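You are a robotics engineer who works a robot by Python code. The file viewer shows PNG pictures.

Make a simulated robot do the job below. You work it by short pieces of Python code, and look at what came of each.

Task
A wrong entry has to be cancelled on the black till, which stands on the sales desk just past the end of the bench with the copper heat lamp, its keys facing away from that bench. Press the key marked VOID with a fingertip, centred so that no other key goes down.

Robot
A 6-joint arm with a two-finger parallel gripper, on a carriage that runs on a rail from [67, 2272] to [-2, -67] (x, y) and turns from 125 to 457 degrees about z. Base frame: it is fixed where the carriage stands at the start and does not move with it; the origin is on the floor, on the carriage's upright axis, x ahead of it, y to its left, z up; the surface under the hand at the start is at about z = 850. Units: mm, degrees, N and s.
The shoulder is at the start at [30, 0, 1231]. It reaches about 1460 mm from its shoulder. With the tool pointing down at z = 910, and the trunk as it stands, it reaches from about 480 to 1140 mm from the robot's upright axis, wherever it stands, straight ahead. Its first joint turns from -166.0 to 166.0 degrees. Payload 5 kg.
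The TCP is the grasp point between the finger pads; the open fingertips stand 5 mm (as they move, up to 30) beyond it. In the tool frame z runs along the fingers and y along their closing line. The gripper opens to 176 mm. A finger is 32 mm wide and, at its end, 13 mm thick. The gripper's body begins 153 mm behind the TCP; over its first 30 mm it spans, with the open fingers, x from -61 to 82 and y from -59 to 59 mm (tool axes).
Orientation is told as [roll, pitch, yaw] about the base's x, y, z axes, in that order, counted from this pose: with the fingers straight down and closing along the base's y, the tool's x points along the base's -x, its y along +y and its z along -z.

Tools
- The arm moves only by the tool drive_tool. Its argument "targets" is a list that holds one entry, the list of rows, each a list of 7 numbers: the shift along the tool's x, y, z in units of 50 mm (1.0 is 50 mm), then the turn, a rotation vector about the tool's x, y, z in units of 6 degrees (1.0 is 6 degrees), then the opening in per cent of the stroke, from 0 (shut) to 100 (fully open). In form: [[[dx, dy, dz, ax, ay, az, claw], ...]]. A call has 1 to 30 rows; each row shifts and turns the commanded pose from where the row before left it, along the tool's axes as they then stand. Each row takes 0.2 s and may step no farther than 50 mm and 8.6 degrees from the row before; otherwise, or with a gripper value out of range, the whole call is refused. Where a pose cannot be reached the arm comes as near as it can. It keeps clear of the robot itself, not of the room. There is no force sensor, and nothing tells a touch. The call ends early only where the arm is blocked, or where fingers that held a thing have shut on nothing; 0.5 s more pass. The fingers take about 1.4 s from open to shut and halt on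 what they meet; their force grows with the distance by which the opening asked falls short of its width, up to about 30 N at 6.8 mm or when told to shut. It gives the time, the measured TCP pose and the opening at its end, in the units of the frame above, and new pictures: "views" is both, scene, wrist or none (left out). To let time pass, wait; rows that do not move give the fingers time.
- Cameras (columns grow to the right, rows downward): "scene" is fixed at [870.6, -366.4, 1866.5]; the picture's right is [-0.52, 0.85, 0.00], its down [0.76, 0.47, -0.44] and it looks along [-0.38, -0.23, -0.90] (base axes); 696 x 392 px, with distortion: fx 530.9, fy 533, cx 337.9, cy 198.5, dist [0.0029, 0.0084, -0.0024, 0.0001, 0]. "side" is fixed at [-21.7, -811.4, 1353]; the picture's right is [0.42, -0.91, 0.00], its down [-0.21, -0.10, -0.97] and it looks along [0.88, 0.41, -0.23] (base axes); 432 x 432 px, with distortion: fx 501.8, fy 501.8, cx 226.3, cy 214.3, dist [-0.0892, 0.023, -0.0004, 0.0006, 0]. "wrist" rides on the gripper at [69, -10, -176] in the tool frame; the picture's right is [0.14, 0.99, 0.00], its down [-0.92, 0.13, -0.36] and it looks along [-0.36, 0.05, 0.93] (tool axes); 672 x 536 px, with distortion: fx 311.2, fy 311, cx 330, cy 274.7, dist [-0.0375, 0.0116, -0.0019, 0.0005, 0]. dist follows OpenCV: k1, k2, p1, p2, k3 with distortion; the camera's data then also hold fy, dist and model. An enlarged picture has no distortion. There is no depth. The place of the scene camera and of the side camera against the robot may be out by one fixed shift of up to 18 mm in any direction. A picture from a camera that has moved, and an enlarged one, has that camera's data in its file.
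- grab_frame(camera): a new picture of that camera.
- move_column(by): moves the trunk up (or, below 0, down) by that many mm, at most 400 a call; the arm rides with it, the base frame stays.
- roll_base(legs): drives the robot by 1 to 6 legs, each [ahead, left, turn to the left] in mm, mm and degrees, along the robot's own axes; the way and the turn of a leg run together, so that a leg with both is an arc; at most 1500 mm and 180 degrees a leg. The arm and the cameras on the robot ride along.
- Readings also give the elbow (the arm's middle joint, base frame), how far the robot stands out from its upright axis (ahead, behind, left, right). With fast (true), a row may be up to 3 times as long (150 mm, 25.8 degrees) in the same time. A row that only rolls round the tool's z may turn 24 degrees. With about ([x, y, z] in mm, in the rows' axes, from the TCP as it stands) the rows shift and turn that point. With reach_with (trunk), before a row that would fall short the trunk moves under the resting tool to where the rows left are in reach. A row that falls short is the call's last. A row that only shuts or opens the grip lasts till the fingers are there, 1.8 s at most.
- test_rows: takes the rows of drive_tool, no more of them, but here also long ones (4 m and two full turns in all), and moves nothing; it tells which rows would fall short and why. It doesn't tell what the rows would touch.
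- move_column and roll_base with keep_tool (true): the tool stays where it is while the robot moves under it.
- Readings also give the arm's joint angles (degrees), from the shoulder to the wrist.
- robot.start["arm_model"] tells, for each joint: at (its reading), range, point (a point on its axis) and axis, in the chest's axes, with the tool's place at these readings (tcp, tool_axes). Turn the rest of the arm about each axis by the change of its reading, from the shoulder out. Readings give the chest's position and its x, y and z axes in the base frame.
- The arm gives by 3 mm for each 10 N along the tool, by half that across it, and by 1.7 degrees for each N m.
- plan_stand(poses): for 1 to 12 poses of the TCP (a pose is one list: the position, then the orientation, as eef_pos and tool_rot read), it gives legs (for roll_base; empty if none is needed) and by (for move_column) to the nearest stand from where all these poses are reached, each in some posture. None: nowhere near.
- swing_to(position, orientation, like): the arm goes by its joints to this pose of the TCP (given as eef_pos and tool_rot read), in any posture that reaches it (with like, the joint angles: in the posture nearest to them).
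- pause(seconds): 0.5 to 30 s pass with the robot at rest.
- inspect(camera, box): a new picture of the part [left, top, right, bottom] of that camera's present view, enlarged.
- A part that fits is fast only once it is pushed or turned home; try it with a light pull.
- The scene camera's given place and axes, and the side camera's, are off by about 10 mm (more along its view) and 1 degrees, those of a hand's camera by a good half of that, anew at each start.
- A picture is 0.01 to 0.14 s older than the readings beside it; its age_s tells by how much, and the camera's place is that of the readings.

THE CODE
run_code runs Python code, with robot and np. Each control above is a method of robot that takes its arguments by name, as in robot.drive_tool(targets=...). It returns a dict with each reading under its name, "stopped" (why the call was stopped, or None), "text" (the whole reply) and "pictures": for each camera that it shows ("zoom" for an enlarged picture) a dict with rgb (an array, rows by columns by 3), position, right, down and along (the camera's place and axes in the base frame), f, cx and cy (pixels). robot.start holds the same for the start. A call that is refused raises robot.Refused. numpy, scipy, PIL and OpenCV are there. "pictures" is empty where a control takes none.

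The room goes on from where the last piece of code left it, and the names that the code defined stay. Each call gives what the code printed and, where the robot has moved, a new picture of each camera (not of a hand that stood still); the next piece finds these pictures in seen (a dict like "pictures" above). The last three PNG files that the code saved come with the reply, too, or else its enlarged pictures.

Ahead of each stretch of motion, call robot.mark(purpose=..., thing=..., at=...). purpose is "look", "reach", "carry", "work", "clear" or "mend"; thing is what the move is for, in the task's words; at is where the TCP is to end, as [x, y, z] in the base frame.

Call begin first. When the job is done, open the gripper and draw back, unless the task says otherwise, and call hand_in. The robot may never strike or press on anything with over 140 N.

Request:
begin()

```text
The code runs in /workdir/runs/start0.
time: 0.0
eef_pos: [528.3, -298.5, 1317.5]
tool_rot: [0.0, 0.1, 0.0]
width: 175.9
joint angles: [31.0, 10.2, 0.0, 111.9, 0.0, 57.9, -31.0]
elbow: [165.8, -83.9, 1863.9]
trunk travel left (down, up): [-198.0, 152.0]
robot x, y, heading: [-0.8, -0.2, -0.0]
stands out: [597.0, 247.0, 2506.0, 419.0]
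chest position: [0.4, -0.9, 1230.3]
chest axes: [[1.0, 0.0, 0.0], [0.0, 1.0, 0.0], [0.0, 0.0, 1.0]]
at 0 s; pictures: scene, wrist, side
```

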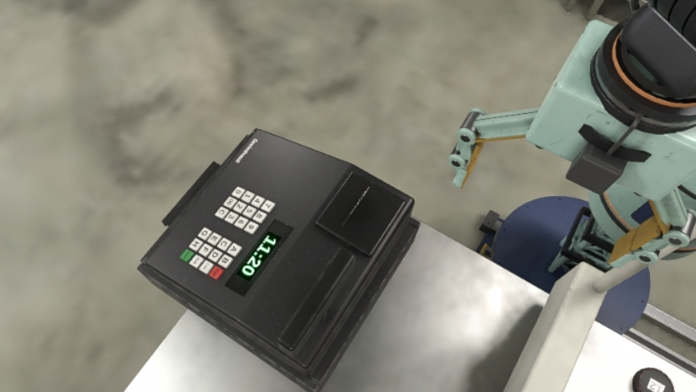

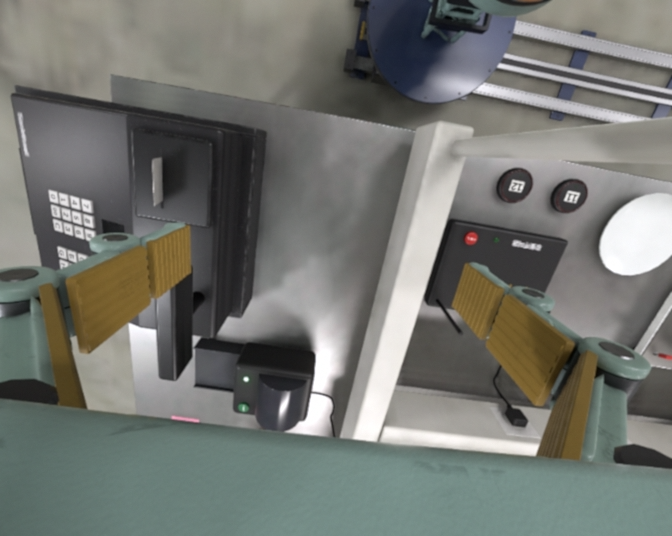

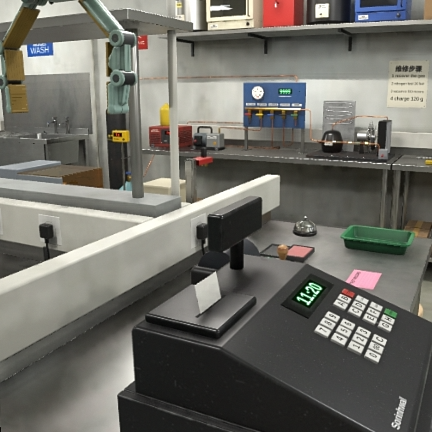

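```python
print(robot.start.keys())
print(robot.start['arm_model'])
print(robot.start['text'])
a=robot.inspect(camera='scene',box=[170,215,260,295])
b=robot.inspect(camera='side',box=[305,280,405,370])
c=robot.inspect(camera='scene',box=[165,175,300,300])
for r in (a,b,c):
    z=r['pictures']['zoom']; print({k:(v if k!='rgb' else v.shape) for k,v in z.items()})
for k,z in robot.start['pictures'].items():
    print(k,{k:(v if k!='rgb' else v.shape) for k,v in z.items()})
```

```text
dict_keys(['stopped', 'text', 'time', 'eef_pos', 'tool_rot', 'width', 'joint angles', 'elbow', 'trunk travel left (down, up)', 'robot x, y, heading', 'stands out', 'chest position', 'chest axes', 'pictures', 'arm_model'])
{'at': [30.98, 10.15, 0.0, 111.92, 0.0, 57.92, -30.98], 'range': [[-164.0, 164.0], [-84.0, 118.0], [0.0, 0.0], [2.0, 147.0], [-164.0, 164.0], [-115.0, 115.0], [-172.0, 172.0]], 'point': [[30.0, 0.0, -178.0], [30.0, 0.0, 0.0], [59.5, -17.7, 191.8], [166.2, -81.7, 631.5], [296.0, -159.7, 589.7], [528.4, -299.2, 419.8], [528.4, -299.2, 349.8]], 'axis': [[0.0, 0.0, -1.0], [0.5147, 0.8573, 0.0], [0.0, 0.0, 0.0], [0.5147, 0.8573, 0.0], [0.7265, -0.4362, -0.531], [0.5147, 0.8574, -0.0001], [0.0, -0.0001, -1.0]], 'slides': [False, False, False, False, False, False, False], 'tcp': [528.4, -299.2, 86.8], 'tool_axes': [[-1.0, 0.0, 0.0], [0.0, 1.0, -0.0001], [0.0, -0.0001, -1.0]]}
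time: 0.0
eef_pos: [528.3, -298.5, 1317.5]
tool_rot: [0.0, 0.1, 0.0]
width: 175.9
joint angles: [31.0, 10.2, 0.0, 111.9, 0.0, 57.9, -31.0]
elbow: [165.8, -83.9, 1863.9]
trunk travel left (down, up): [-198.0, 152.0]
robot x, y, heading: [-0.8, -0.2, -0.0]
stands out: [597.0, 247.0, 2506.0, 419.0]
chest position: [0.4, -0.9, 1230.3]
chest axes: [[1.0, 0.0, 0.0], [0.0, 1.0, 0.0], [0.0, 0.0, 1.0]]
{'position': array([ 870.6, -366.4, 1866.5]), 'right': array([-0.524 ,  0.8517,  0.    ]), 'down': array([ 0.7636,  0.4698, -0.443 ]), 'along': array([-0.3773, -0.2322, -0.8965]), 'f': 2588.4, 'cx': 947.2, 'cy': -80.4, 'age_s': 0.097, 'rgb': (390, 696, 3)}
{'position': array([ -21.7, -811.4, 1353. ]), 'right': array([ 0.4211, -0.907 ,  0.    ]), 'down': array([-0.2124, -0.0986, -0.9722]), 'along': array([ 0.8818,  0.4094, -0.2342]), 'f': 2101.0, 'cx': -330.8, 'cy': -254.7, 'age_s': 0.07, 'rgb': (432, 432, 3)}
{'position': array([ 870.6, -366.4, 1866.5]), 'right': array([-0.524 ,  0.8517,  0.    ]), 'down': array([ 0.7636,  0.4698, -0.443 ]), 'along': array([-0.3773, -0.2322, -0.8965]), 'f': 1658.3, 'cx': 677.2, 'cy': 72.9, 'age_s': 0.097, 'rgb': (390, 696, 3)}
scene {'position': array([ 870.6, -366.4, 1866.5]), 'right': array([-0.524 ,  0.8517,  0.    ]), 'down': array([ 0.7636,  0.4698, -0.443 ]), 'along': array([-0.3773, -0.2322, -0.8965]), 'f': 530.9, 'cx': 337.9, 'cy': 198.5, 'fy': 533.0, 'dist': array([ 0.0029,  0.0084, -0.0024,  0.0001,  0.    ]), 'model': 'radial', 'age_s': 0.097, 'rgb': (392, 696, 3)}
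wrist {'position': array([ 459.1, -309.2, 1493.8]), 'right': array([-1.381e-01,  9.904e-01, -4.000e-04]), 'down': array([0.9237, 0.129 , 0.3607]), 'along': array([ 0.3573,  0.0494, -0.9327]), 'f': 311.2, 'cx': 330.0, 'cy': 274.7, 'fy': 311.0, 'dist': array([-0.0375,  0.0116, -0.0019,  0.0005,  0.    ]), 'model': 'radial', 'age_s': 0.027, 'rgb': (536, 672, 3)}
side {'position': array([ -21.7, -811.4, 1353. ]), 'right': array([ 0.4211, -0.907 ,  0.    ]), 'down': array([-0.2124, -0.0986, -0.9722]), 'along': array([ 0.8818,  0.4094, -0.2342]), 'f': 501.8, 'cx': 226.3, 'cy': 214.3, 'fy': 501.8, 'dist': array([-0.0892,  0.023 , -0.0004,  0.0006,  0.    ]), 'model': 'radial', 'age_s': 0.07, 'rgb': (432, 432, 3)}
at 0 s; pictures: 002_zoom.png, 003_zoom.png, 004_zoom.png
```

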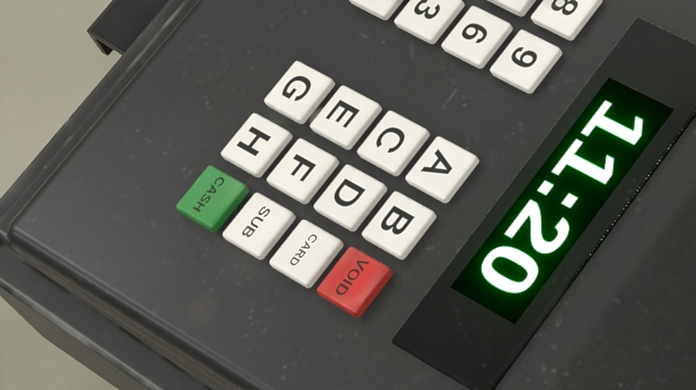

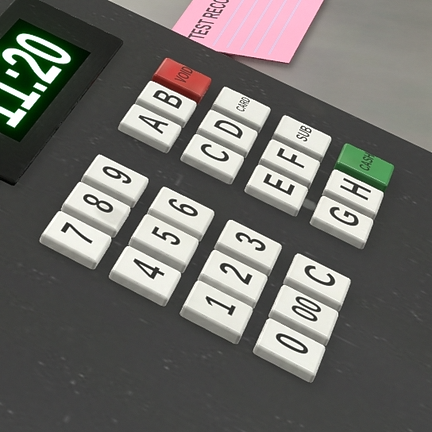

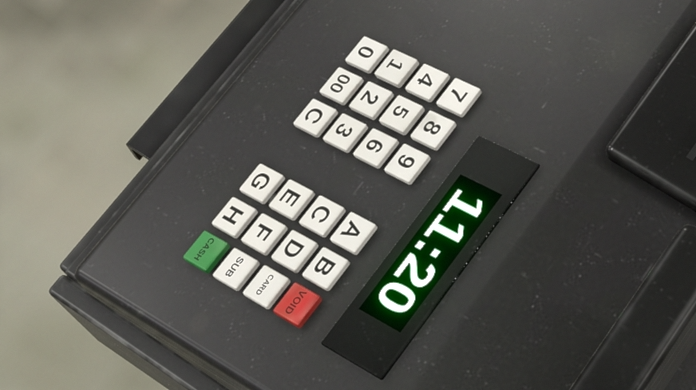

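```python
from PIL import Image
import cv2
Z={}
Z['sc1']=a['pictures']['zoom'];Z['sd1']=b['pictures']['zoom'];Z['sc2']=c['pictures']['zoom']
Z['w1']=robot.inspect(camera='wrist',box=[20,175,140,275])['pictures']['zoom']
Z['w2']=robot.inspect(camera='wrist',box=[80,200,220,320])['pictures']['zoom']
Z['w3']=robot.inspect(camera='wrist',box=[430,240,570,360])['pictures']['zoom']
for k in ('w1','w2','w3'):
    print({k:(v if k!='rgb' else v.shape) for k,v in Z[k].items()})
```

```text
{'position': array([ 459.1, -309.2, 1493.8]), 'right': array([-1.381e-01,  9.904e-01, -4.000e-04]), 'down': array([0.9237, 0.129 , 0.3607]), 'along': array([ 0.3573,  0.0494, -0.9327]), 'f': 1627.0, 'cx': 1673.3, 'cy': 532.6, 'age_s': 0.027, 'rgb': (538, 672, 3)}
{'position': array([ 459.1, -309.2, 1493.8]), 'right': array([-1.381e-01,  9.904e-01, -4.000e-04]), 'down': array([0.9237, 0.129 , 0.3607]), 'along': array([ 0.3573,  0.0494, -0.9327]), 'f': 1364.4, 'cx': 1138.8, 'cy': 332.5, 'age_s': 0.027, 'rgb': (538, 672, 3)}
{'position': array([ 459.1, -309.2, 1493.8]), 'right': array([-1.381e-01,  9.904e-01, -4.000e-04]), 'down': array([0.9237, 0.129 , 0.3607]), 'along': array([ 0.3573,  0.0494, -0.9327]), 'f': 1365.4, 'cx': -421.5, 'cy': 153.3, 'age_s': 0.027, 'rgb': (538, 672, 3)}
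at 0 s; pictures: 005_zoom.png, 006_zoom.png, 007_zoom.png
```

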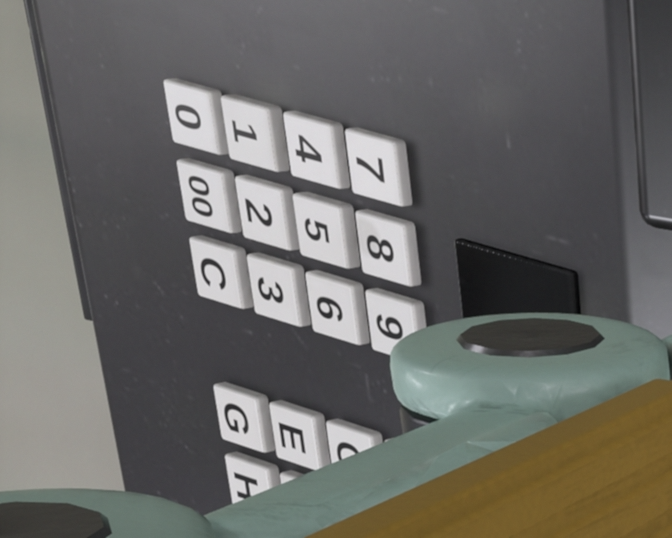

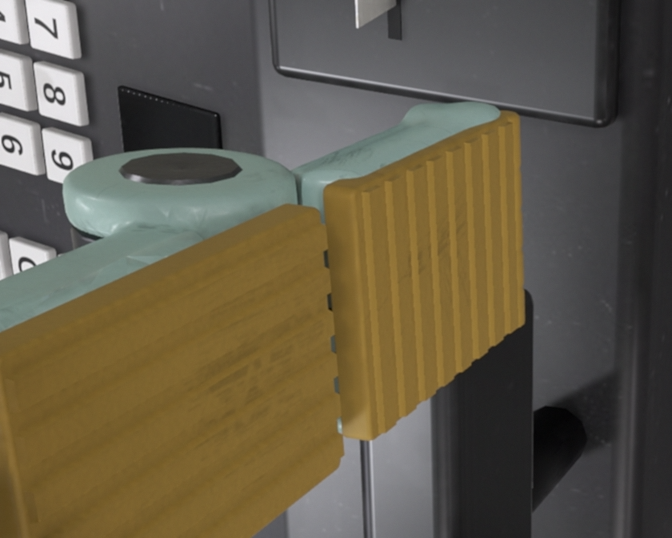

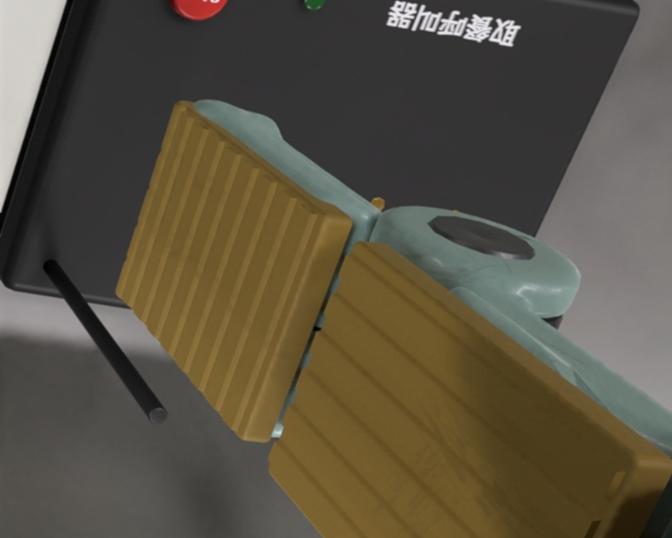

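```python
def ray(z,u,v):
    if 'dist' in z:
        K=np.array([[z['f'],0,z['cx']],[0,z.get('fy',z['f']),z['cy']],[0,0,1]])
        x,y=cv2.undistortPoints(np.array([[[u,v]]],float),K,np.array(z['dist'],float))[0,0]
    else:
        x,y=(u-z['cx'])/z['f'],(v-z['cy'])/z['f']
    d=z['right']*x+z['down']*y+z['along']
    return np.array(z['position'],float),d/np.linalg.norm(d)
def tri(rs):
    A=np.zeros((3,3));bb=np.zeros(3)
    for p,d in rs:
        M=np.eye(3)-np.outer(d,d);A+=M;bb+=M@p
    X=np.linalg.solve(A,bb)
    return X,[round(float(np.linalg.norm(np.cross(X-p,d))),1) for p,d in rs]
def proj(z,X):
    d=np.asarray(X,float)-z['position']
    x=d@z['right']/(d@z['along']);y=d@z['down']/(d@z['along'])
    if 'dist' in z:
        k1,k2,p1,p2,k3=z['dist'];r2=x*x+y*y;s=1+k1*r2+k2*r2*r2
        x,y=x*s+2*p1*x*y+p2*(r2+2*x*x),y*s+p1*(r2+2*y*y)+2*p2*x*y
    return np.stack([z['f']*x+z['cx'],z.get('fy',z['f'])*y+z['cy']],-1)
obs={'sc2':{'0':(366,54),'1':(396,67),'4':(427,81),'7':(459,95),'00':(340,85),'2':(370,98),'5':(401,113),'8':(433,128),'Cl':(314,116),'3':(344,131),'6':(375,146),'9':(407,161),'G':(260,182),'E':(291,198),'C':(322,214),'A':(354,231),'H':(233,216),'F':(263,233),'D':(294,250),'B':(326,267),'CASH':(205,250),'SUB':(235,268),'CARD':(266,286),'VOID':(297,304)},
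'sd1':{'0':(290,343),'1':(217,305),'4':(146,271),'7':(76,234),'00':(304,309),'2':(233,273),'5':(165,238),'8':(98,203),'Cl':(317,276),'3':(249,241),'6':(183,207),'9':(117,174),'G':(344,216),'E':(278,184),'C':(214,152),'A':(151,122),'H':(356,189),'F':(291,158),'D':(229,128),'B':(167,98),'CASH':(366,161),'SUB':(304,132),'CARD':(243,102),'VOID':(183,73)},
'w1':{'0':(189,117),'1':(247,132),'4':(309,149),'7':(372,167),'00':(200,195),'2':(259,212),'5':(319,229),'8':(381,247),'Cl':(213,272),'3':(270,289),'6':(329,307),'9':(391,325),'G':(236,417),'E':(292,436)}}
np.set_printoptions(precision=2,suppress=True)
P={}
for k in obs['sc2']:
    s=''
    for cams in (('sc2','sd1'),('sc2','w1'),('sd1','w1')):
        if all(k in obs[c] for c in cams):
            X,e=tri([ray(Z[c],*obs[c][k]) for c in cams]); s+=f' {X} {e}'
            if cams==('sc2','sd1'):P[k]=X
    print(k,s)
Q=np.array(list(P.values()));u,s,vt=np.linalg.svd(Q-Q.mean(0));print(vt,s)
```

```text
0  [ 596.99 -740.25 1020.36] [3.2, 3.2] [ 583.87 -762.54  973.19] [2.3, 2.3] [ 579.65 -732.34 1019.24] [10.3, 10.3]
1  [ 597.15 -717.46 1028.03] [3.3, 3.3] [ 584.12 -738.5   981.39] [2.2, 2.2] [ 579.83 -709.92 1026.93] [10.1, 10.1]
4  [ 597.24 -694.81 1034.65] [3.3, 3.3] [ 584.73 -714.01  989.51] [2.4, 2.4] [ 580.58 -687.64 1033.43] [9.9, 9.9]
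7  [ 597.49 -671.79 1042.43] [3.3, 3.3] [ 585.35 -689.27  998.31] [2.5, 2.5] [ 581.36 -664.89 1041.01] [9.8, 9.8]
00  [ 620.68 -740.95 1020.49] [3.2, 3.2] [ 608.62 -763.65  972.95] [2.1, 2.1] [ 602.2  -733.13 1019.57] [10.3, 10.3]
2  [ 620.55 -718.27 1028.16] [3.4, 3.4] [ 608.95 -739.24  981.53] [2.5, 2.5] [ 602.82 -710.64 1026.83] [10.2, 10.2]
5  [ 621.11 -695.53 1035.32] [3.1, 3.1] [ 609.54 -714.88  989.49] [2.3, 2.3] [ 603.44 -688.45 1034.03] [10.2, 10.2]
8  [ 621.53 -672.66 1042.83] [2.9, 2.9] [ 610.12 -690.27  997.84] [2.3, 2.3] [ 604.17 -666.02 1041.4 ] [10.3, 10.3]
Cl  [ 644.07 -741.53 1021.07] [3.2, 3.2] [ 633.42 -763.99  973.44] [2.4, 2.4] [ 625.3  -733.64 1019.78] [10.5, 10.5]
3  [ 644.64 -718.76 1028.47] [3.0, 3.0] [ 633.96 -739.77  981.45] [2.2, 2.2] [ 625.78 -711.42 1027.24] [10.5, 10.5]
6  [ 644.99 -696.11 1035.89] [2.7, 2.7] [ 634.47 -715.26  989.86] [2.2, 2.2] [ 626.52 -689.28 1034.49] [10.6, 10.6]
9  [ 645.07 -673.26 1043.35] [2.7, 2.7] [ 634.78 -690.74  998.01] [2.5, 2.5] [ 627.08 -666.67 1041.68] [10.7, 10.7]
G  [ 691.92 -743.09 1021.47] [2.5, 2.5] [ 683.39 -765.54  972.88] [2.2, 2.2] [ 671.33 -735.54 1020.08] [11.2, 11.2]
E  [ 692.08 -719.88 1028.81] [2.3, 2.3] [ 683.74 -740.32  981.94] [2.0, 2.0] [ 671.97 -713.01 1027.4 ] [11.0, 11.0]
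C  [ 692.32 -696.95 1036.46] [2.3, 2.3]
A  [ 692.66 -673.96 1043.55] [2.2, 2.2]
H  [ 715.59 -743.68 1021.49] [2.1, 2.1]
F  [ 716.14 -720.46 1028.81] [2.2, 2.2]
D  [ 716.47 -697.61 1036.08] [2.0, 2.0]
B  [ 716.58 -674.53 1043.69] [2.1, 2.1]
CASH  [ 739.2  -743.98 1022.53] [1.9, 1.9]
SUB  [ 739.88 -721.05 1029.43] [1.8, 1.8]
CARD  [ 740.4  -697.96 1037.  ] [1.6, 1.6]
VOID  [ 740.87 -675.1  1044.56] [1.8, 1.8]
[[ 1.   -0.03  0.01]
 [-0.02 -0.95 -0.31]
 [-0.02 -0.31  0.95]] [252.05 131.74   1.15]
at 0 s; pictures: none, as the robot has not moved
```

```python
Z['scf']=robot.inspect(camera='scene',box=[430,130,650,290])['pictures']['zoom']
Z['sdf']=robot.inspect(camera='side',box=[0,20,145,165])['pictures']['zoom']
Z['sdp']=robot.inspect(camera='side',box=[180,180,370,370])['pictures']['zoom']
from scipy.spatial.transform import Rotation as Rot
R0=np.diag([-1.,1,-1])
def Rtool(rot): return Rot.from_euler('xyz',rot,degrees=True).as_matrix()@R0
S=robot.start
Rs=Rtool(S['tool_rot']);ps=np.array(S['eef_pos'])
print(ps+Rs@np.array([69,-10,-176]))
for sx in (16,-16):
    for sy in (88,-88):
        X=ps+Rs@np.array([sx,sy,5]);print(sx,sy,X,[ (k,proj(Z[k],X)) for k in ('scf','sdf','w2','w3')])
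sp=S['pictures']
print(tri([ray(sp['scene'],279,343),ray(sp['side'],262,198)]))
print(tri([ray(sp['scene'],345,248),ray(sp['side'],221,215)]))
```

```text
[ 459.61 -308.5  1493.62]
16 88 [ 512.29 -210.5  1312.53] [('scf', array([552.67, 264.08])), ('sdf', array([ 34.88, 309.1 ])), ('w2', array([1778.59,  307.61])), ('w3', array([218.76, 128.39]))]
16 -88 [ 512.29 -386.5  1312.53] [('scf', array([202.8 ,  89.49])), ('sdf', array([313.74, 318.1 ])), ('w2', array([518.05, 138.32])), ('w3', array([-1042.71,   -41.02]))]
-16 88 [ 544.29 -210.5  1312.47] [('scf', array([529.81, 320.39])), ('sdf', array([ 83.89, 306.14])), ('w2', array([1713.15,  506.14])), ('w3', array([153.27, 327.07]))]
-16 -88 [ 544.29 -386.5  1312.47] [('scf', array([174.71, 138.76])), ('sdf', array([356.39, 314.46])), ('w2', array([523.67, 355.6 ])), ('w3', array([-1037.08,   176.42]))]
(array([ 794.4 , -502.24, 1173.02]), [0.0, 0.0])
(array([ 639.42, -496.37, 1175.53]), [0.6, 0.6])
at 0 s; pictures: 008_zoom.png, 009_zoom.png, 010_zoom.png
```

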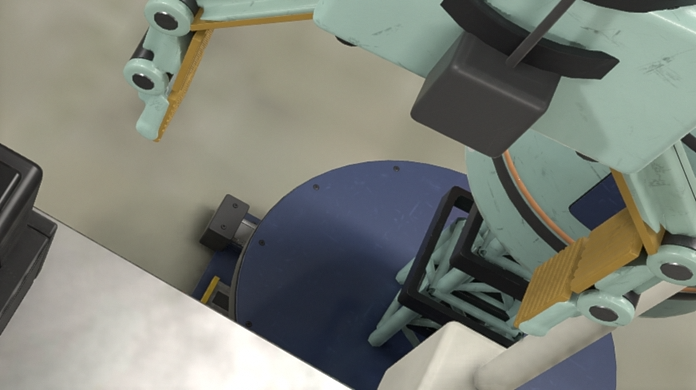

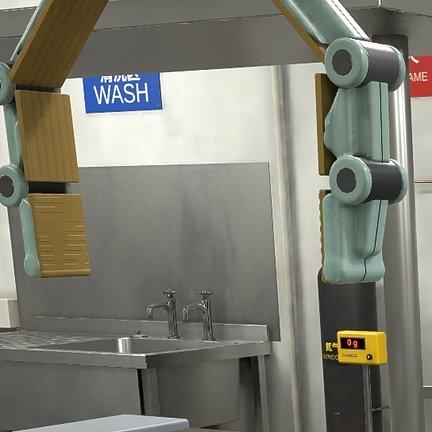

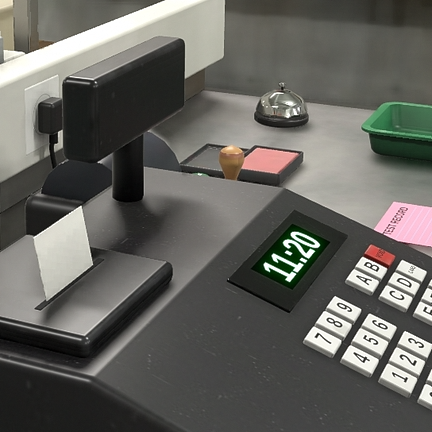

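```python
from scipy.optimize import least_squares
grid={}
for ci,col in zip([-6,-5,-4,-2,-1,0],[['7','4','1','0'],['8','5','2','00'],['9','6','3','Cl'],['A','C','E','G'],['B','D','F','H'],['VOID','CARD','SUB','CASH']]):
    for ri,k in enumerate(col): grid[k]=(ci,-ri)
# observations: (camname, z, Rtool(for wrist), kind, data, uv, sigma)
OB=[]
for zk,cam,sg in (('sc2','scene',1.),('sd1','side',1.5),('w1','wrist',1.5)):
    for k,uv in obs[zk].items(): OB.append((cam,Z[zk],Rs,'key',k,uv,sg))
def fo(zk,cam,loc,uv,R,p,sg=2.5,kind='fo'): OB.append((cam,Z[zk],R,kind,(np.array(loc,float),R,p),uv,sg))
for loc,uv in (((-1,-88),(158,142)),((-1,88),(515,325)),((1,88),(538,268))): fo('scf','scene',loc,uv,Rs,ps)
for loc,uv in (((1,88),(41,278)),((-1,88),(91,275)),((1,-88),(322,283))): fo('sdf','side',loc,uv,Rs,ps)
for loc,uv in (((1,-88),(519,112)),((-1,-88),(525,323))): fo('w2','wrist',loc,uv,Rs,ps,6)
for loc,uv in (((1,88),(177,101)),((-1,88),(116,293))): fo('w3','wrist',loc,uv,Rs,ps,6)
def corr(cam,z,R,x):
    i={'scene':0,'side':6,'wrist':12}[cam]
    t=x[i:i+3].copy();w=np.radians(x[i+3:i+6])
    if cam=='wrist': t=R@t;w=R@w
    else: t=t+x[18:21]
    M=Rot.from_rotvec(w).as_matrix();o=dict(z);o['position']=z['position']+t
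    for a_ in ('right','down','along'):o[a_]=M@z[a_]
    return o
def kframe(x): return x[21:24],Rot.from_euler('xyz',x[24:27],degrees=True).as_matrix()
def keyp(k,x):
    V,K=kframe(x);c_,r_=grid[k]
    return V+K@np.array([c_*x[27]+(x[29] if c_<-3 else 0),r_*x[28],0])
def res(x):
    r=[]
    for cam,z,R,kind,d,uv,sg in OB:
        if kind=='key':X=keyp(d,x)
        elif kind=='fo': X=d[2]+d[1]@np.array([d[0][0]*16,d[0][1],5+x[30]])
        elif kind=='fc': X=d[2]+d[1]@np.array([d[0][0]*16,d[0][1],30+x[31]])
        r+=list((proj(corr(cam,z,R,x),X)-uv)/sg)
    r+=list(x[0:3]/8)+list(x[3:6]/.7)+list(x[6:9]/8)+list(x[9:12]/.7)+list(x[12:15]/4.5)+list(x[15:18]/.4)+list(x[18:21]/8)
    r+=[x[25]/.2,(x[27]-x[28])/.1,x[29]/3,x[30]/1.,x[31]/3]
    return np.array(r)
x0=np.zeros(32);x0[21:29]=[735,-675,1030,18,0,-1,24,24]
def solve():
    global sol,xs,V,K
    sol=least_squares(res,x0);xs=sol.x;sd=np.sqrt(np.diag(np.linalg.inv(sol.jac.T@sol.jac)))
    V,K=kframe(xs)
    print('cost',sol.cost,len(sol.fun));print(xs[:21].reshape(-1,3));print(xs[21:],sd[21:])
solve()
print(tri([ray(corr('scene',sp['scene'],Rs,xs),279,343),ray(corr('side',sp['side'],Rs,xs),262,198)]))
def onplane(zk,cam,uv,h=0,R=Rs):
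    p,d=ray(corr(cam,Z[zk],R,xs),*uv);n=K[:,2];t=((V+n*h-p)@n)/(d@n);return K.T@(p+t*d-V)
for uv in [(350,246),(391,269),(357,313),(316,290),(391,342),(639,18),(308,218),(343,241),(308,286),(270,262)]: print(uv,onplane('sc1','scene',uv))
X,e=tri([ray(corr('scene',Z['sc1'],Rs,xs),391,341),ray(corr('side',Z['sd1'],Rs,xs),123,39)]);print('bezel',K.T@(X-V),e)
```

```text
cost 16.44010264323305 170
[[-4.69 -3.98 -2.22]
 [ 0.77  0.23 -0.66]
 [ 2.08  2.73 -3.56]
 [-0.05  0.65  0.24]
 [-0.54  3.21 -7.39]
 [ 0.1  -0.24 -0.17]
 [-2.61 -1.25 -5.78]]
[ 726.32 -670.83 1029.27   17.45    0.     -1.59   23.76   23.77    0.05
    0.27    0.  ] [2.02 2.69 3.12 0.29 0.17 0.21 0.16 0.17 0.34 0.97 3.  ]
(array([ 782.3 , -499.53, 1155.8 ]), [1.0, 1.0])
(350, 246) [ -8.98 -10.1   -0.  ]
(391, 269) [-9.05  9.41 -0.  ]
(357, 313) [ 9.01  9.36 -0.  ]
(316, 290) [ 9.28 -9.99  0.  ]
(391, 342) [11.54 27.52 -0.  ]
(639, 18) [-126.31   28.23   -0.  ]
(308, 218) [-10.21 -31.73   0.  ]
(343, 241) [ -9.28 -13.75  -0.  ]
(308, 286) [  9.47 -13.69  -0.  ]
(270, 262) [  8.96 -32.81  -0.  ]
bezel [10.8  26.18 -2.15] [0.4, 0.4]
at 0 s; pictures: none, as the robot has not moved
```

```python
def rows_from(p0,R0_,poses,claws):
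    rows=[];p,R=p0,R0_
    for (q,Q_),cl in zip(poses,claws):
        rows.append([float(v) for v in list(R.T@(q-p)/50)+list(Rot.from_matrix(R.T@Q_).as_rotvec(degrees=True)/6)+[cl]]);p,R=q,Q_
    return rows
n=K[:,2]
Rg=K@Rot.from_euler('y',-10,degrees=True).as_matrix()@R0
print(Rg, Rot.from_matrix(Rg@R0).as_euler('xyz',degrees=True))
tip=np.array([16,0,30.])
hover=V+K@np.array([-5,3.5,40])-Rg@tip
B=[ps,ps+np.array([70,-170,0]),hover+n*170,hover]
N=16
tt=np.linspace(0,1,400)[:,None]
C=(1-tt)**3*B[0]+3*(1-tt)**2*tt*B[1]+3*(1-tt)*tt**2*B[2]+tt**3*B[3]
L=np.r_[0,np.cumsum(np.linalg.norm(np.diff(C,axis=0),axis=1))]
w=np.array([.3,.65,.9]+[1]*(N-8)+[.9,.75,.55,.35,.15]);ss=np.cumsum(w)/w.sum()
rv=Rot.from_matrix(Rs.T@Rg).as_rotvec()
poses=[(np.array([np.interp(s*L[-1],L,C[:,i]) for i in range(3)]),Rs@Rot.from_rotvec(rv*min(1,s/.9)).as_matrix()) for s in ss]
claws=[max(0,100-100*(i+1)/9) for i in range(N)]
rows=rows_from(ps,Rs,poses,claws)
for (p,_),r in zip(poses,rows):print(p,np.array(r))
print(robot.test_rows(targets=[rows])['text'])
```

```text
[[-0.98  0.03  0.18]
 [ 0.08  0.95  0.29]
 [-0.17  0.3  -0.94]] [17.7  -9.53 -4.62]
[ 533.36 -310.71 1317.41] [-0.1  -0.24  0.   -0.08 -0.05  0.01 88.89]
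[ 544.5  -337.09 1316.59] [-0.22 -0.53  0.01 -0.17 -0.1   0.03 77.78]
[ 560.23 -373.42 1314.18] [-0.32 -0.73  0.03 -0.23 -0.14  0.04 66.67]
[ 578.04 -413.5  1309.84] [-0.36 -0.8   0.06 -0.25 -0.15  0.05 55.56]
[ 596.14 -453.21 1303.71] [-0.37 -0.8   0.08 -0.25 -0.15  0.05 44.44]
[ 614.47 -492.47 1295.65] [-0.37 -0.79  0.1  -0.25 -0.15  0.05 33.33]
[ 632.97 -531.12 1285.36] [-0.38 -0.79  0.13 -0.25 -0.15  0.05 22.22]
[ 651.59 -568.89 1272.39] [-0.37 -0.78  0.17 -0.25 -0.15  0.05 11.11]
[ 670.2 -605.3 1256. ] [-0.37 -0.77  0.23 -0.25 -0.15  0.05  0.  ]
[ 688.55 -639.39 1235.01] [-0.35 -0.75  0.31 -0.25 -0.15  0.05  0.  ]
[ 705.95 -669.07 1207.61] [-0.31 -0.7   0.44 -0.25 -0.15  0.05  0.  ]
[ 719.39 -688.35 1175.86] [-0.2  -0.53  0.55 -0.23 -0.14  0.04  0.  ]
[ 727.25 -695.36 1144.68] [-0.07 -0.31  0.58 -0.14 -0.08  0.02  0.  ]
[ 730.38 -694.3  1120.73] [ 0.02 -0.12  0.47  0.    0.    0.    0.  ]
[ 731.24 -691.17 1105.66] [ 0.04 -0.03  0.3   0.    0.    0.    0.  ]
[ 731.36 -689.32 1099.31] [ 0.02 -0.    0.13  0.    0.    0.    0.  ]
every row is in reach
at 0 s; pictures: scene, wrist, side
```

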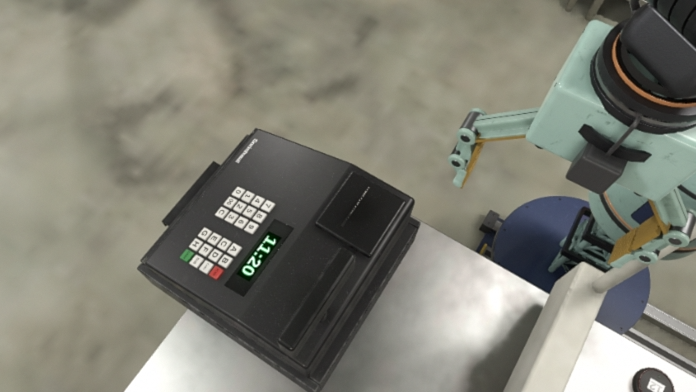

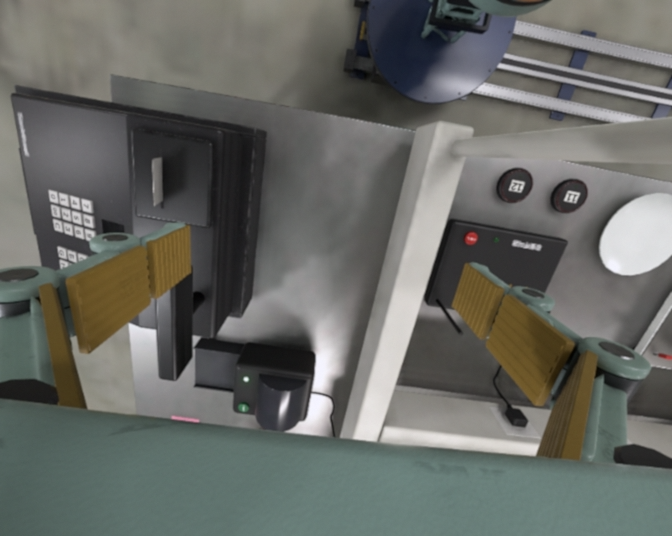

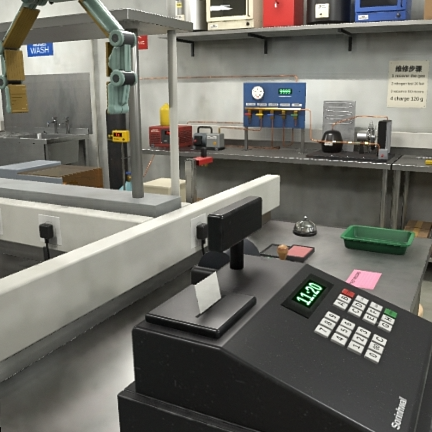

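```python
robot.mark(purpose='reach',thing='key marked VOID',at=[float(v) for v in hover])
r1=robot.drive_tool(targets=[rows]);print(r1['text'])
p1=np.array(r1['eef_pos']);R1=Rtool(r1['tool_rot'])
Z['hw']=robot.inspect(camera='wrist',box=[220,140,440,340])['pictures']['zoom']
Z['hsc']=robot.inspect(camera='scene',box=[160,225,250,300])['pictures']['zoom']
Z['hsd']=robot.inspect(camera='side',box=[310,235,400,325])['pictures']['zoom']
for zk,cam in (('hw','wrist'),('hsc','scene'),('hsd','side')):
    zc=corr(cam,Z[zk],R1,xs)
    print(zk,{k:proj(zc,keyp(k,xs)).round(0).tolist() for k in ('VOID','CASH','A','G','7','0')},[proj(zc,p1+R1@np.array([s*16,0,30])) for s in (1,-1)])
```

```text
time: 3.7
eef_pos: [731.1, -690.6, 1101.4]
tool_rot: [17.8, -9.6, -4.4]
width: 0.0
joint angles: [50.9, 56.1, 0.0, 57.0, 19.7, 74.5, -54.5]
elbow: [385.4, -440.4, 1558.8]
joints allow a turn about the tool's z of: [220.0, -110.0]
trunk travel left (down, up): [-198.0, 152.0]
robot x, y, heading: [-0.8, -0.2, -0.0]
stands out: [761.0, 247.0, 2506.0, 857.0]
chest position: [0.3, -0.9, 1230.3]
chest axes: [[1.0, 0.0, 0.0001], [0.0, 1.0, 0.0], [-0.0001, 0.0, 1.0]]
hw {'VOID': [331.0, 210.0], 'CASH': [98.0, 176.0], 'A': [354.0, 49.0], 'G': [97.0, 9.0], '7': [421.0, -402.0], '0': [93.0, -462.0]} [array([339.37, 251.73]), array([322.94, 364.44])]
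hsc {'VOID': [407.0, 246.0], 'CASH': [253.0, 158.0], 'A': [500.0, 126.0], 'G': [346.0, 44.0], '7': [675.0, -100.0], '0': [521.0, -171.0]} [array([364.87, 171.89]), array([289.51, 248.33])]
hsd {'VOID': [182.0, 272.0], 'CASH': [386.0, 370.0], 'A': [146.0, 325.0], 'G': [361.0, 430.0], '7': [62.0, 450.0], '0': [302.0, 573.0]} [array([214.96, 166.18]), array([241.44, 122.69])]
at 4 s; pictures: scene, wrist, side, 014_zoom.png, 015_zoom.png, 016_zoom.png
```

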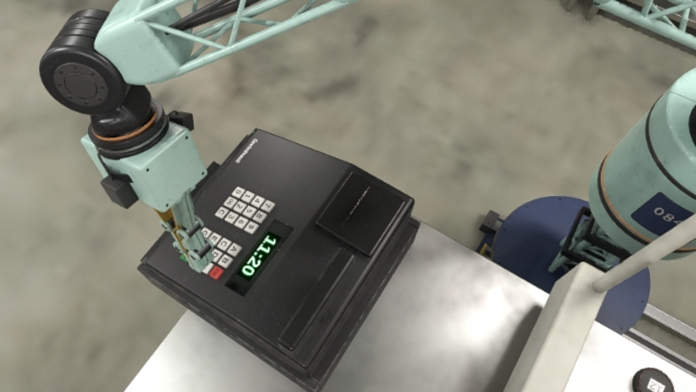

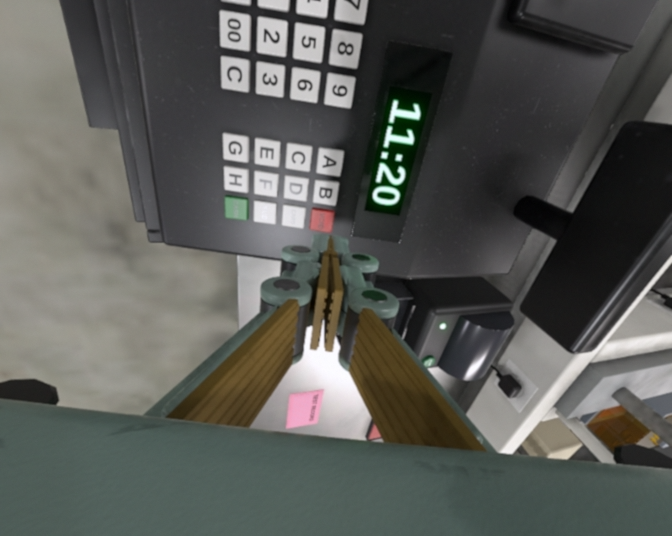

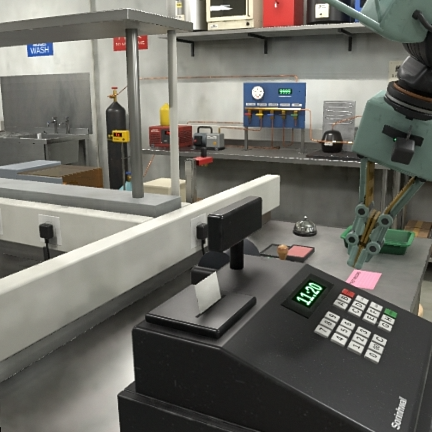

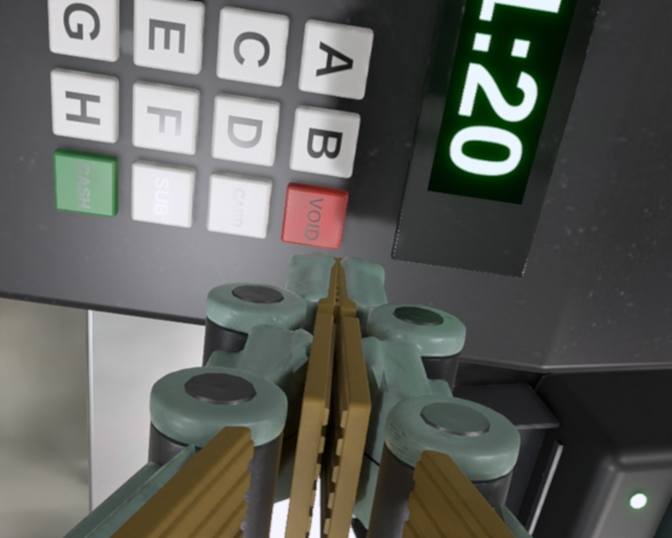

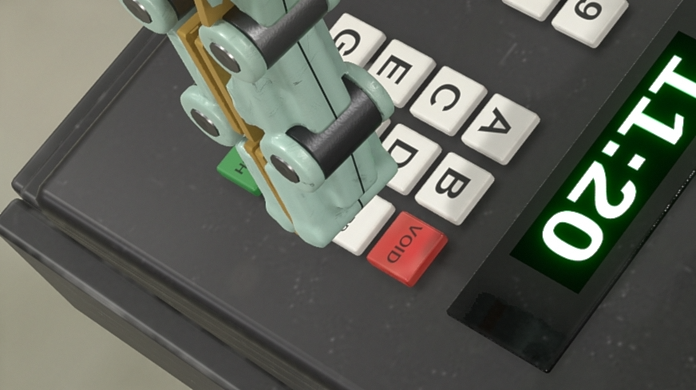

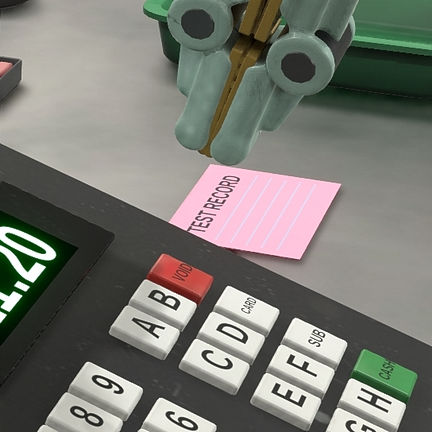

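```python
g=robot.grab_frame(camera='wrist');print(g['text']);print(g.keys())
print({k:(v if k!='rgb' else v.shape) for k,v in g['pictures']['wrist'].items()})
Z['hw2']=robot.inspect(camera='wrist',box=[210,120,360,250])['pictures']['zoom']
Z['hw3']=robot.inspect(camera='wrist',box=[210,0,375,125])['pictures']['zoom']
Z['hw4']=robot.inspect(camera='wrist',box=[275,180,385,270])['pictures']['zoom']
for zk in ('hw','hw2','hw3','hw4'):
    z=Z[zk];print(zk,R1.T@(z['position']-p1),[(R1.T@z[a_]).round(4).tolist() for a_ in ('right','down','along')],z['f'],z['cx'],z['cy'])
z=Z['w1'];print(Rs.T@(z['position']-ps),[(Rs.T@z[a_]).round(4).tolist() for a_ in ('right','down','along')])
```

```text
taken
dict_keys(['stopped', 'text', 'taken', 'pictures'])
{'position': array([ 631.6, -746.4, 1250.7]), 'right': array([-0.11,  0.96,  0.27]), 'down': array([ 0.84, -0.05,  0.53]), 'along': array([ 0.52,  0.29, -0.8 ]), 'f': 311.2, 'cx': 330.0, 'cy': 274.7, 'fy': 311.0, 'dist': array([-0.04,  0.01, -0.  ,  0.  ,  0.  ]), 'model': 'radial', 'age_s': 0.047, 'rgb': (536, 672, 3)}
hw [  68.7   -10.4  -174.58] [[0.1369, 0.9906, 0.0026], [-0.9229, 0.1285, -0.3631], [-0.36, 0.0474, 0.9317]] 829.1 336.1 361.8
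hw2 [  68.7   -10.4  -174.58] [[0.1369, 0.9906, 0.0026], [-0.9229, 0.1285, -0.3631], [-0.36, 0.0474, 0.9317]] 1270.2 522.4 638.2
hw3 [  68.7   -10.4  -174.58] [[0.1369, 0.9906, 0.0026], [-0.9229, 0.1285, -0.3631], [-0.36, 0.0474, 0.9317]] 1240.3 489.7 1127.7
hw4 [  68.7   -10.4  -174.58] [[0.1369, 0.9906, 0.0026], [-0.9229, 0.1285, -0.3631], [-0.36, 0.0474, 0.9317]] 1853.1 336.1 565.6
[  69.51  -10.7  -176.18] [[0.1381, 0.9904, 0.0006], [-0.9231, 0.129, -0.3623], [-0.3589, 0.0494, 0.9321]]
at 4 s; pictures: 019_zoom.png, 020_zoom.png, 021_zoom.png
```

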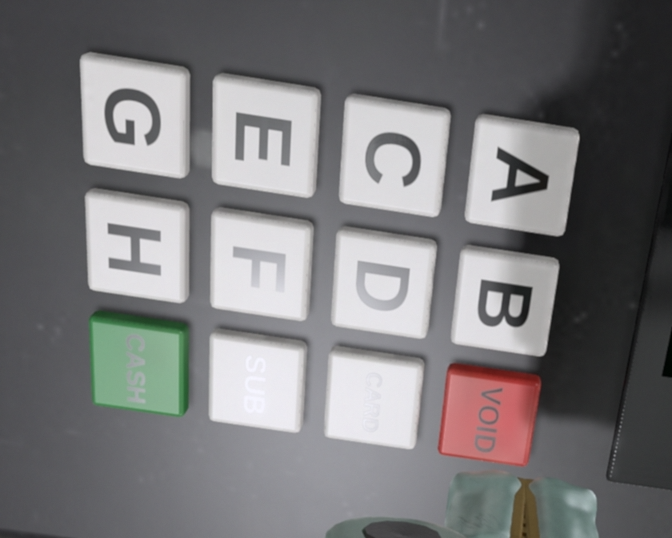

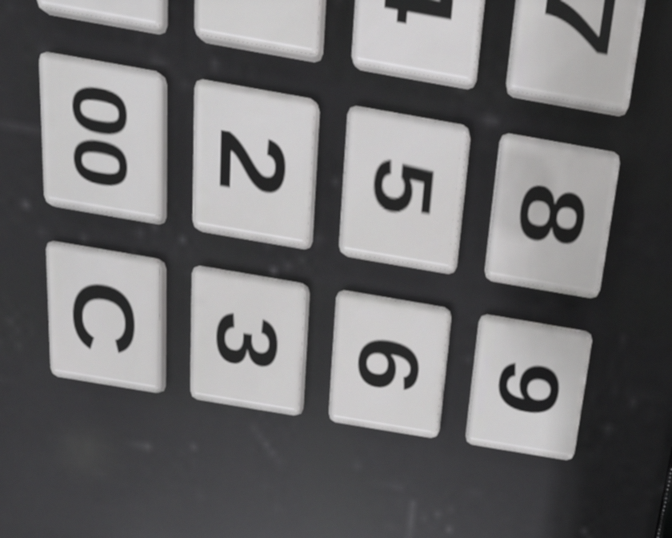

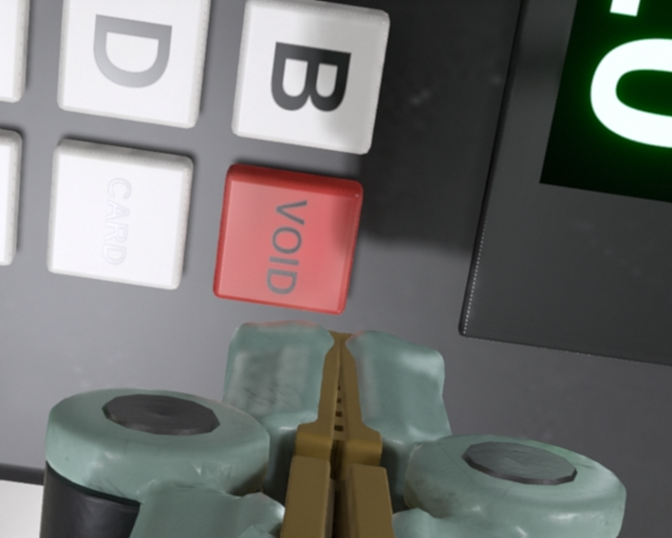

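```python
def camM(z): return np.stack([z['right'],z['down'],z['along']],1)
Mc=Rs.T@camM(Z['w1']);tc=Rs.T@(Z['w1']['position']-ps)
def toolfrom(z):
    R=Rot.from_matrix(camM(z)@Mc.T).as_matrix();return z['position']-R@tc,R
p2,R2=toolfrom(Z['hw2']);print(p2,hover,Rot.from_matrix(Rg.T@R2).as_rotvec(degrees=True))
obs['hw2']={'G':(134,116),'E':(264,137),'C':(393,157),'A':(521,177),'H':(136,248),'F':(260,267),'D':(383,285),'B':(504,303),'CASH':(137,368),'SUB':(255,385),'CARD':(373,402),'VOID':(489,419)}
obs['hw3']={'00':(102,136),'2':(255,162),'5':(404,188),'8':(552,214),'Cl':(105,316),'3':(248,340),'6':(390,364),'9':(529,387)}
for zk in ('hw2','hw3'):
    for k,uv in obs[zk].items(): OB.append(('wrist',Z[zk],R2,'key',k,uv,1.5))
fo('hw4','wrist',(1,0),(340,333),R2,p2,4,'fc')
fo('hsd','side',(1,0),(206,156),R2,p2,2,'fc')
fo('hsc','scene',(-1,0),(293,235),R2,p2,3,'fc')
solve()
print(sol.fun[-32:-26])
tip=np.array([16,0,30+xs[31]])
for s in (1,-1):
    for y in (-13,0,13): print(s,y,K.T@(p2+R2@np.array([16*s,y,tip[2]])-V))
X,e=tri([ray(corr('wrist',Z['hw4'],R2,xs),340,333),ray(corr('side',Z['hsd'],R2,xs),206,156)]);print('tip rel key',K.T@(X-V),e,R2.T@(X-p2))
```

```text
[ 732.38 -690.31 1100.09] [ 731.36 -689.32 1099.31] [-0.04 -0.06 -0.15]
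cost 28.720993033141635 216
[[-3.85  0.11  1.39]
 [ 0.68 -0.13 -0.33]
 [-0.65 -3.13 -6.11]
 [ 0.05  0.61  0.41]
 [ 0.23  3.24 -7.97]
 [ 0.08 -0.33 -0.4 ]
 [-4.5  -3.02 -4.72]]
[ 730.94 -674.03 1024.61   17.49   -0.1    -1.42   24.03   23.99    0.13
    0.38   -2.6 ] [0.5  0.45 1.14 0.2  0.14 0.12 0.07 0.06 0.22 0.92 1.26]
[-0.56 -0.2  -0.54 -1.12  2.14  0.67]
1 -13 [-9.04 -5.82 47.11]
1 0 [-9.03  7.18 47.1 ]
1 13 [-9.02 20.18 47.1 ]
-1 -13 [22.48 -5.84 52.68]
-1 0 [22.48  7.16 52.67]
-1 13 [22.49 20.16 52.66]
tip rel key [-8.58  7.07 46.31] [0.4, 0.4] [15.7  -0.11 28.25]
at 4 s; pictures: none, as the robot has not moved
```

```python
cur=np.array([-8.8,7.1,46.6])
way=[(-7.8,6.1,38),(-6.2,4.4,26),(-5,3.2,15),(-5,3.2,7),(-5,3.2,2),(-5,3.2,-1),(-5,3.2,-3.5),(-5,3.2,-5.5)]
poses=[(p2+K@(np.array(w_)-cur),R2) for w_ in way]
rows=rows_from(p2,R2,poses,[0]*len(poses))
robot.mark(purpose='work',thing='key marked VOID',at=[float(v) for v in poses[-1][0]])
r2=robot.drive_tool(targets=[rows]);print(r2['text'],poses[-1][0])
Z['pw']=robot.inspect(camera='wrist',box=[265,170,395,275])['pictures']['zoom']
Z['psc']=robot.inspect(camera='scene',box=[170,215,270,300])['pictures']['zoom']
Z['psd']=robot.inspect(camera='side',box=[312,258,384,330])['pictures']['zoom']
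p3,R3=toolfrom(Z['pw']);print(p3,K.T@(p3+R3@np.array([16,0,28])-V))
```

```text
time: 5.5
eef_pos: [736.7, -679.2, 1053.4]
tool_rot: [17.5, -9.8, -4.6]
width: 0.0
joint angles: [50.2, 57.3, 0.0, 60.2, 20.3, 69.9, -55.5]
elbow: [395.8, -438.4, 1540.1]
joints allow a turn about the tool's z of: [220.0, -110.0]
trunk travel left (down, up): [-198.0, 152.0]
robot x, y, heading: [-0.8, -0.2, -0.0]
stands out: [767.0, 247.0, 2506.0, 846.0]
chest position: [0.2, -0.7, 1230.4]
chest axes: [[1.0, 0.0, 0.0002], [0.0, 1.0, -0.0002], [-0.0002, 0.0002, 1.0]] [ 736.55 -678.48 1049.23]
[ 738.45 -679.03 1052.81] [-3.08  3.79 -2.07]
at 6 s; pictures: scene, wrist, side, 023_zoom.png, 024_zoom.png, 025_zoom.png
```

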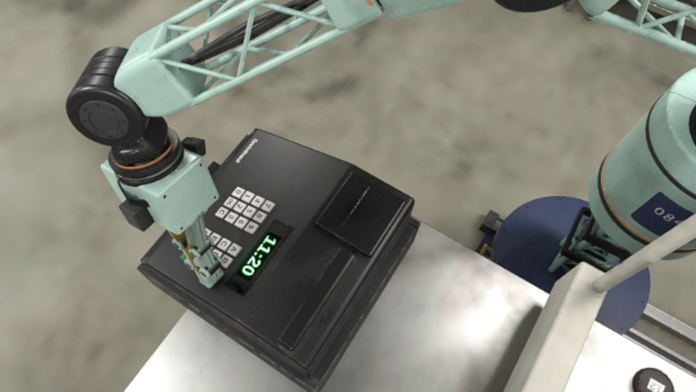

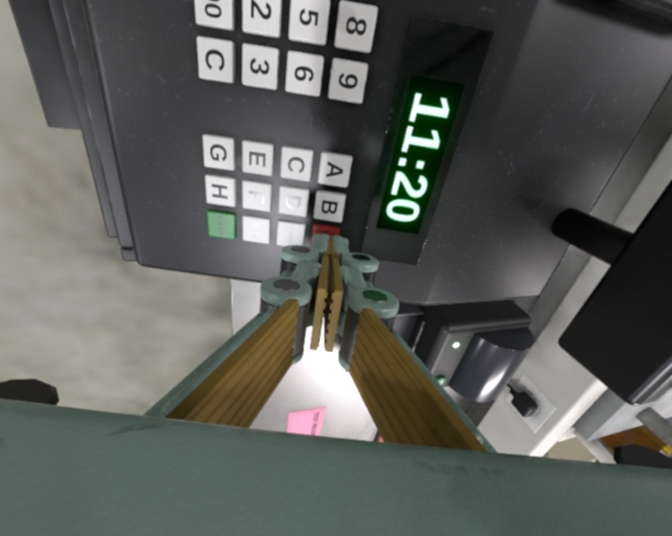

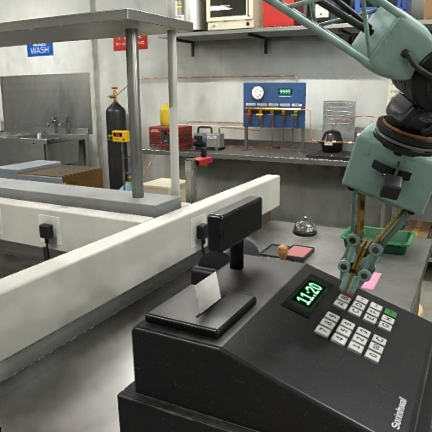

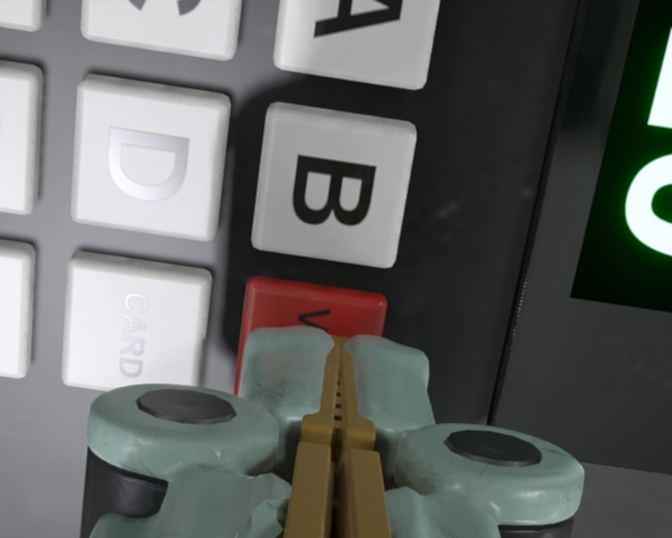

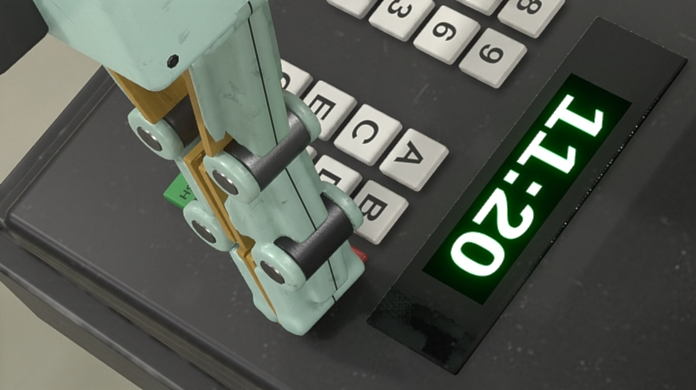

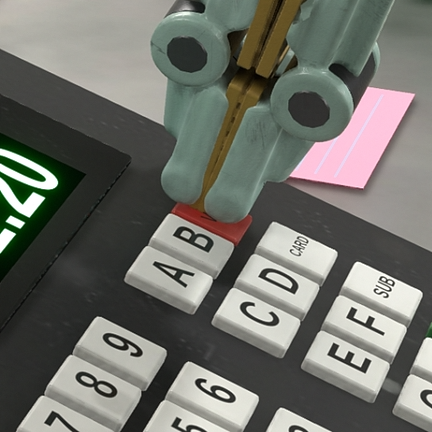

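```python
def warp(z,f,cx,cy,W=600,H=600):
    s=f/z['f'];M=np.array([[s,0,cx-s*z['cx']],[0,s,cy-s*z['cy']]])
    return cv2.warpAffine(np.ascontiguousarray(z['rgb']).astype(np.uint8),M,(W,H),flags=cv2.INTER_CUBIC)
z=Z['psd'];F=9000;xc=(215-z['cx'])/z['f'];yc=(235-z['cy'])/z['f']
ims=[warp(Z[k],F,300-F*xc,300-F*yc) for k in ('hsd','psd')]
Image.fromarray(np.hstack(ims)).save('cmp.png')
zc=corr('side',dict(z,f=F,cx=300-F*xc,cy=300-F*yc),R3,xs)
for h in (0,-1,-2,-3,-4,-5):print(h,[proj(zc,V+K@np.array([a_,b_,h])) for a_,b_ in ((-10,10),(-10,-10),(10,-10))])
```

```text
0 [array([167.65, 197.25]), array([380.46, 298.72]), array([431.89, 217.11])]
-1 [array([163.73, 206.71]), array([376.41, 308.22]), array([427.9 , 226.43])]
-2 [array([159.82, 216.16]), array([372.36, 317.7 ]), array([423.92, 235.75])]
-3 [array([155.91, 225.6 ]), array([368.32, 327.18]), array([419.94, 245.06])]
-4 [array([152.01, 235.03]), array([364.29, 336.64]), array([415.97, 254.36])]
-5 [array([148.1 , 244.45]), array([360.25, 346.1 ]), array([412.  , 263.65])]
at 6 s; pictures: cmp.png
```

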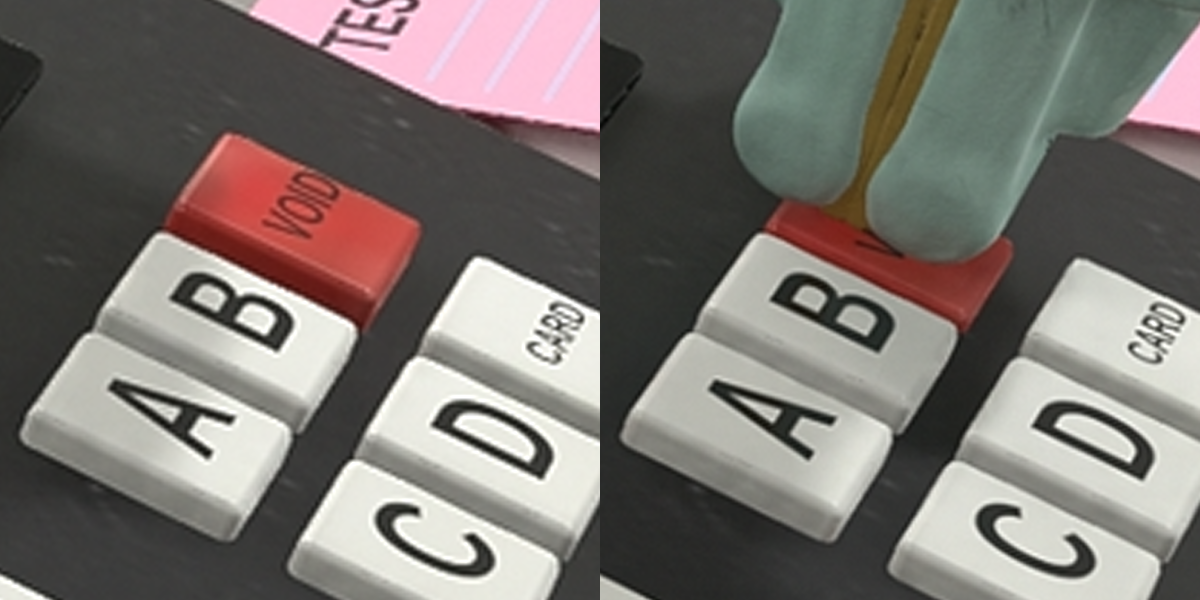

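```python
Z['psd2']=robot.inspect(camera='side',box=[312,258,384,330])['pictures']['zoom']
F=3000;ims=[warp(Z[k],F,300-F*xc,450-F*yc) for k in ('hsd','psd2')]
zc=corr('side',dict(z,f=F,cx=300-F*xc,cy=450-F*yc),R3,xs)
g0,g1=[cv2.cvtColor(i,cv2.COLOR_RGB2GRAY) for i in ims]
for (u,v) in ((181,51),(303,106)):
    uu=int(round((u-215)*F/z['f']+300));vv=int(round((v-235)*F/z['f']+450))
    T=g1[vv-22:vv+23,uu-22:uu+23];m=cv2.matchTemplate(g0,T,cv2.TM_CCOEFF_NORMED);_,sc,_,loc=cv2.minMaxLoc(m)
    print('shift px',uu-loc[0]-22,vv-loc[1]-22,sc)
X0=p2+R2@np.array([20,0,-15])
for h in (-5.5,-4,-3,-2,-1):print(h,proj(zc,X0+K@(np.array([-4,3.4,h])-cur))-proj(zc,X0))
```

```text
shift px -48 164 0.9392310380935669
shift px 75 220 0.9527411460876465
-5.5 [-55.23 176.08]
-4 [-53.18 171.15]
-3 [-51.8  167.87]
-2 [-50.43 164.57]
-1 [-49.05 161.28]
at 6 s; pictures: 027_zoom.png
```

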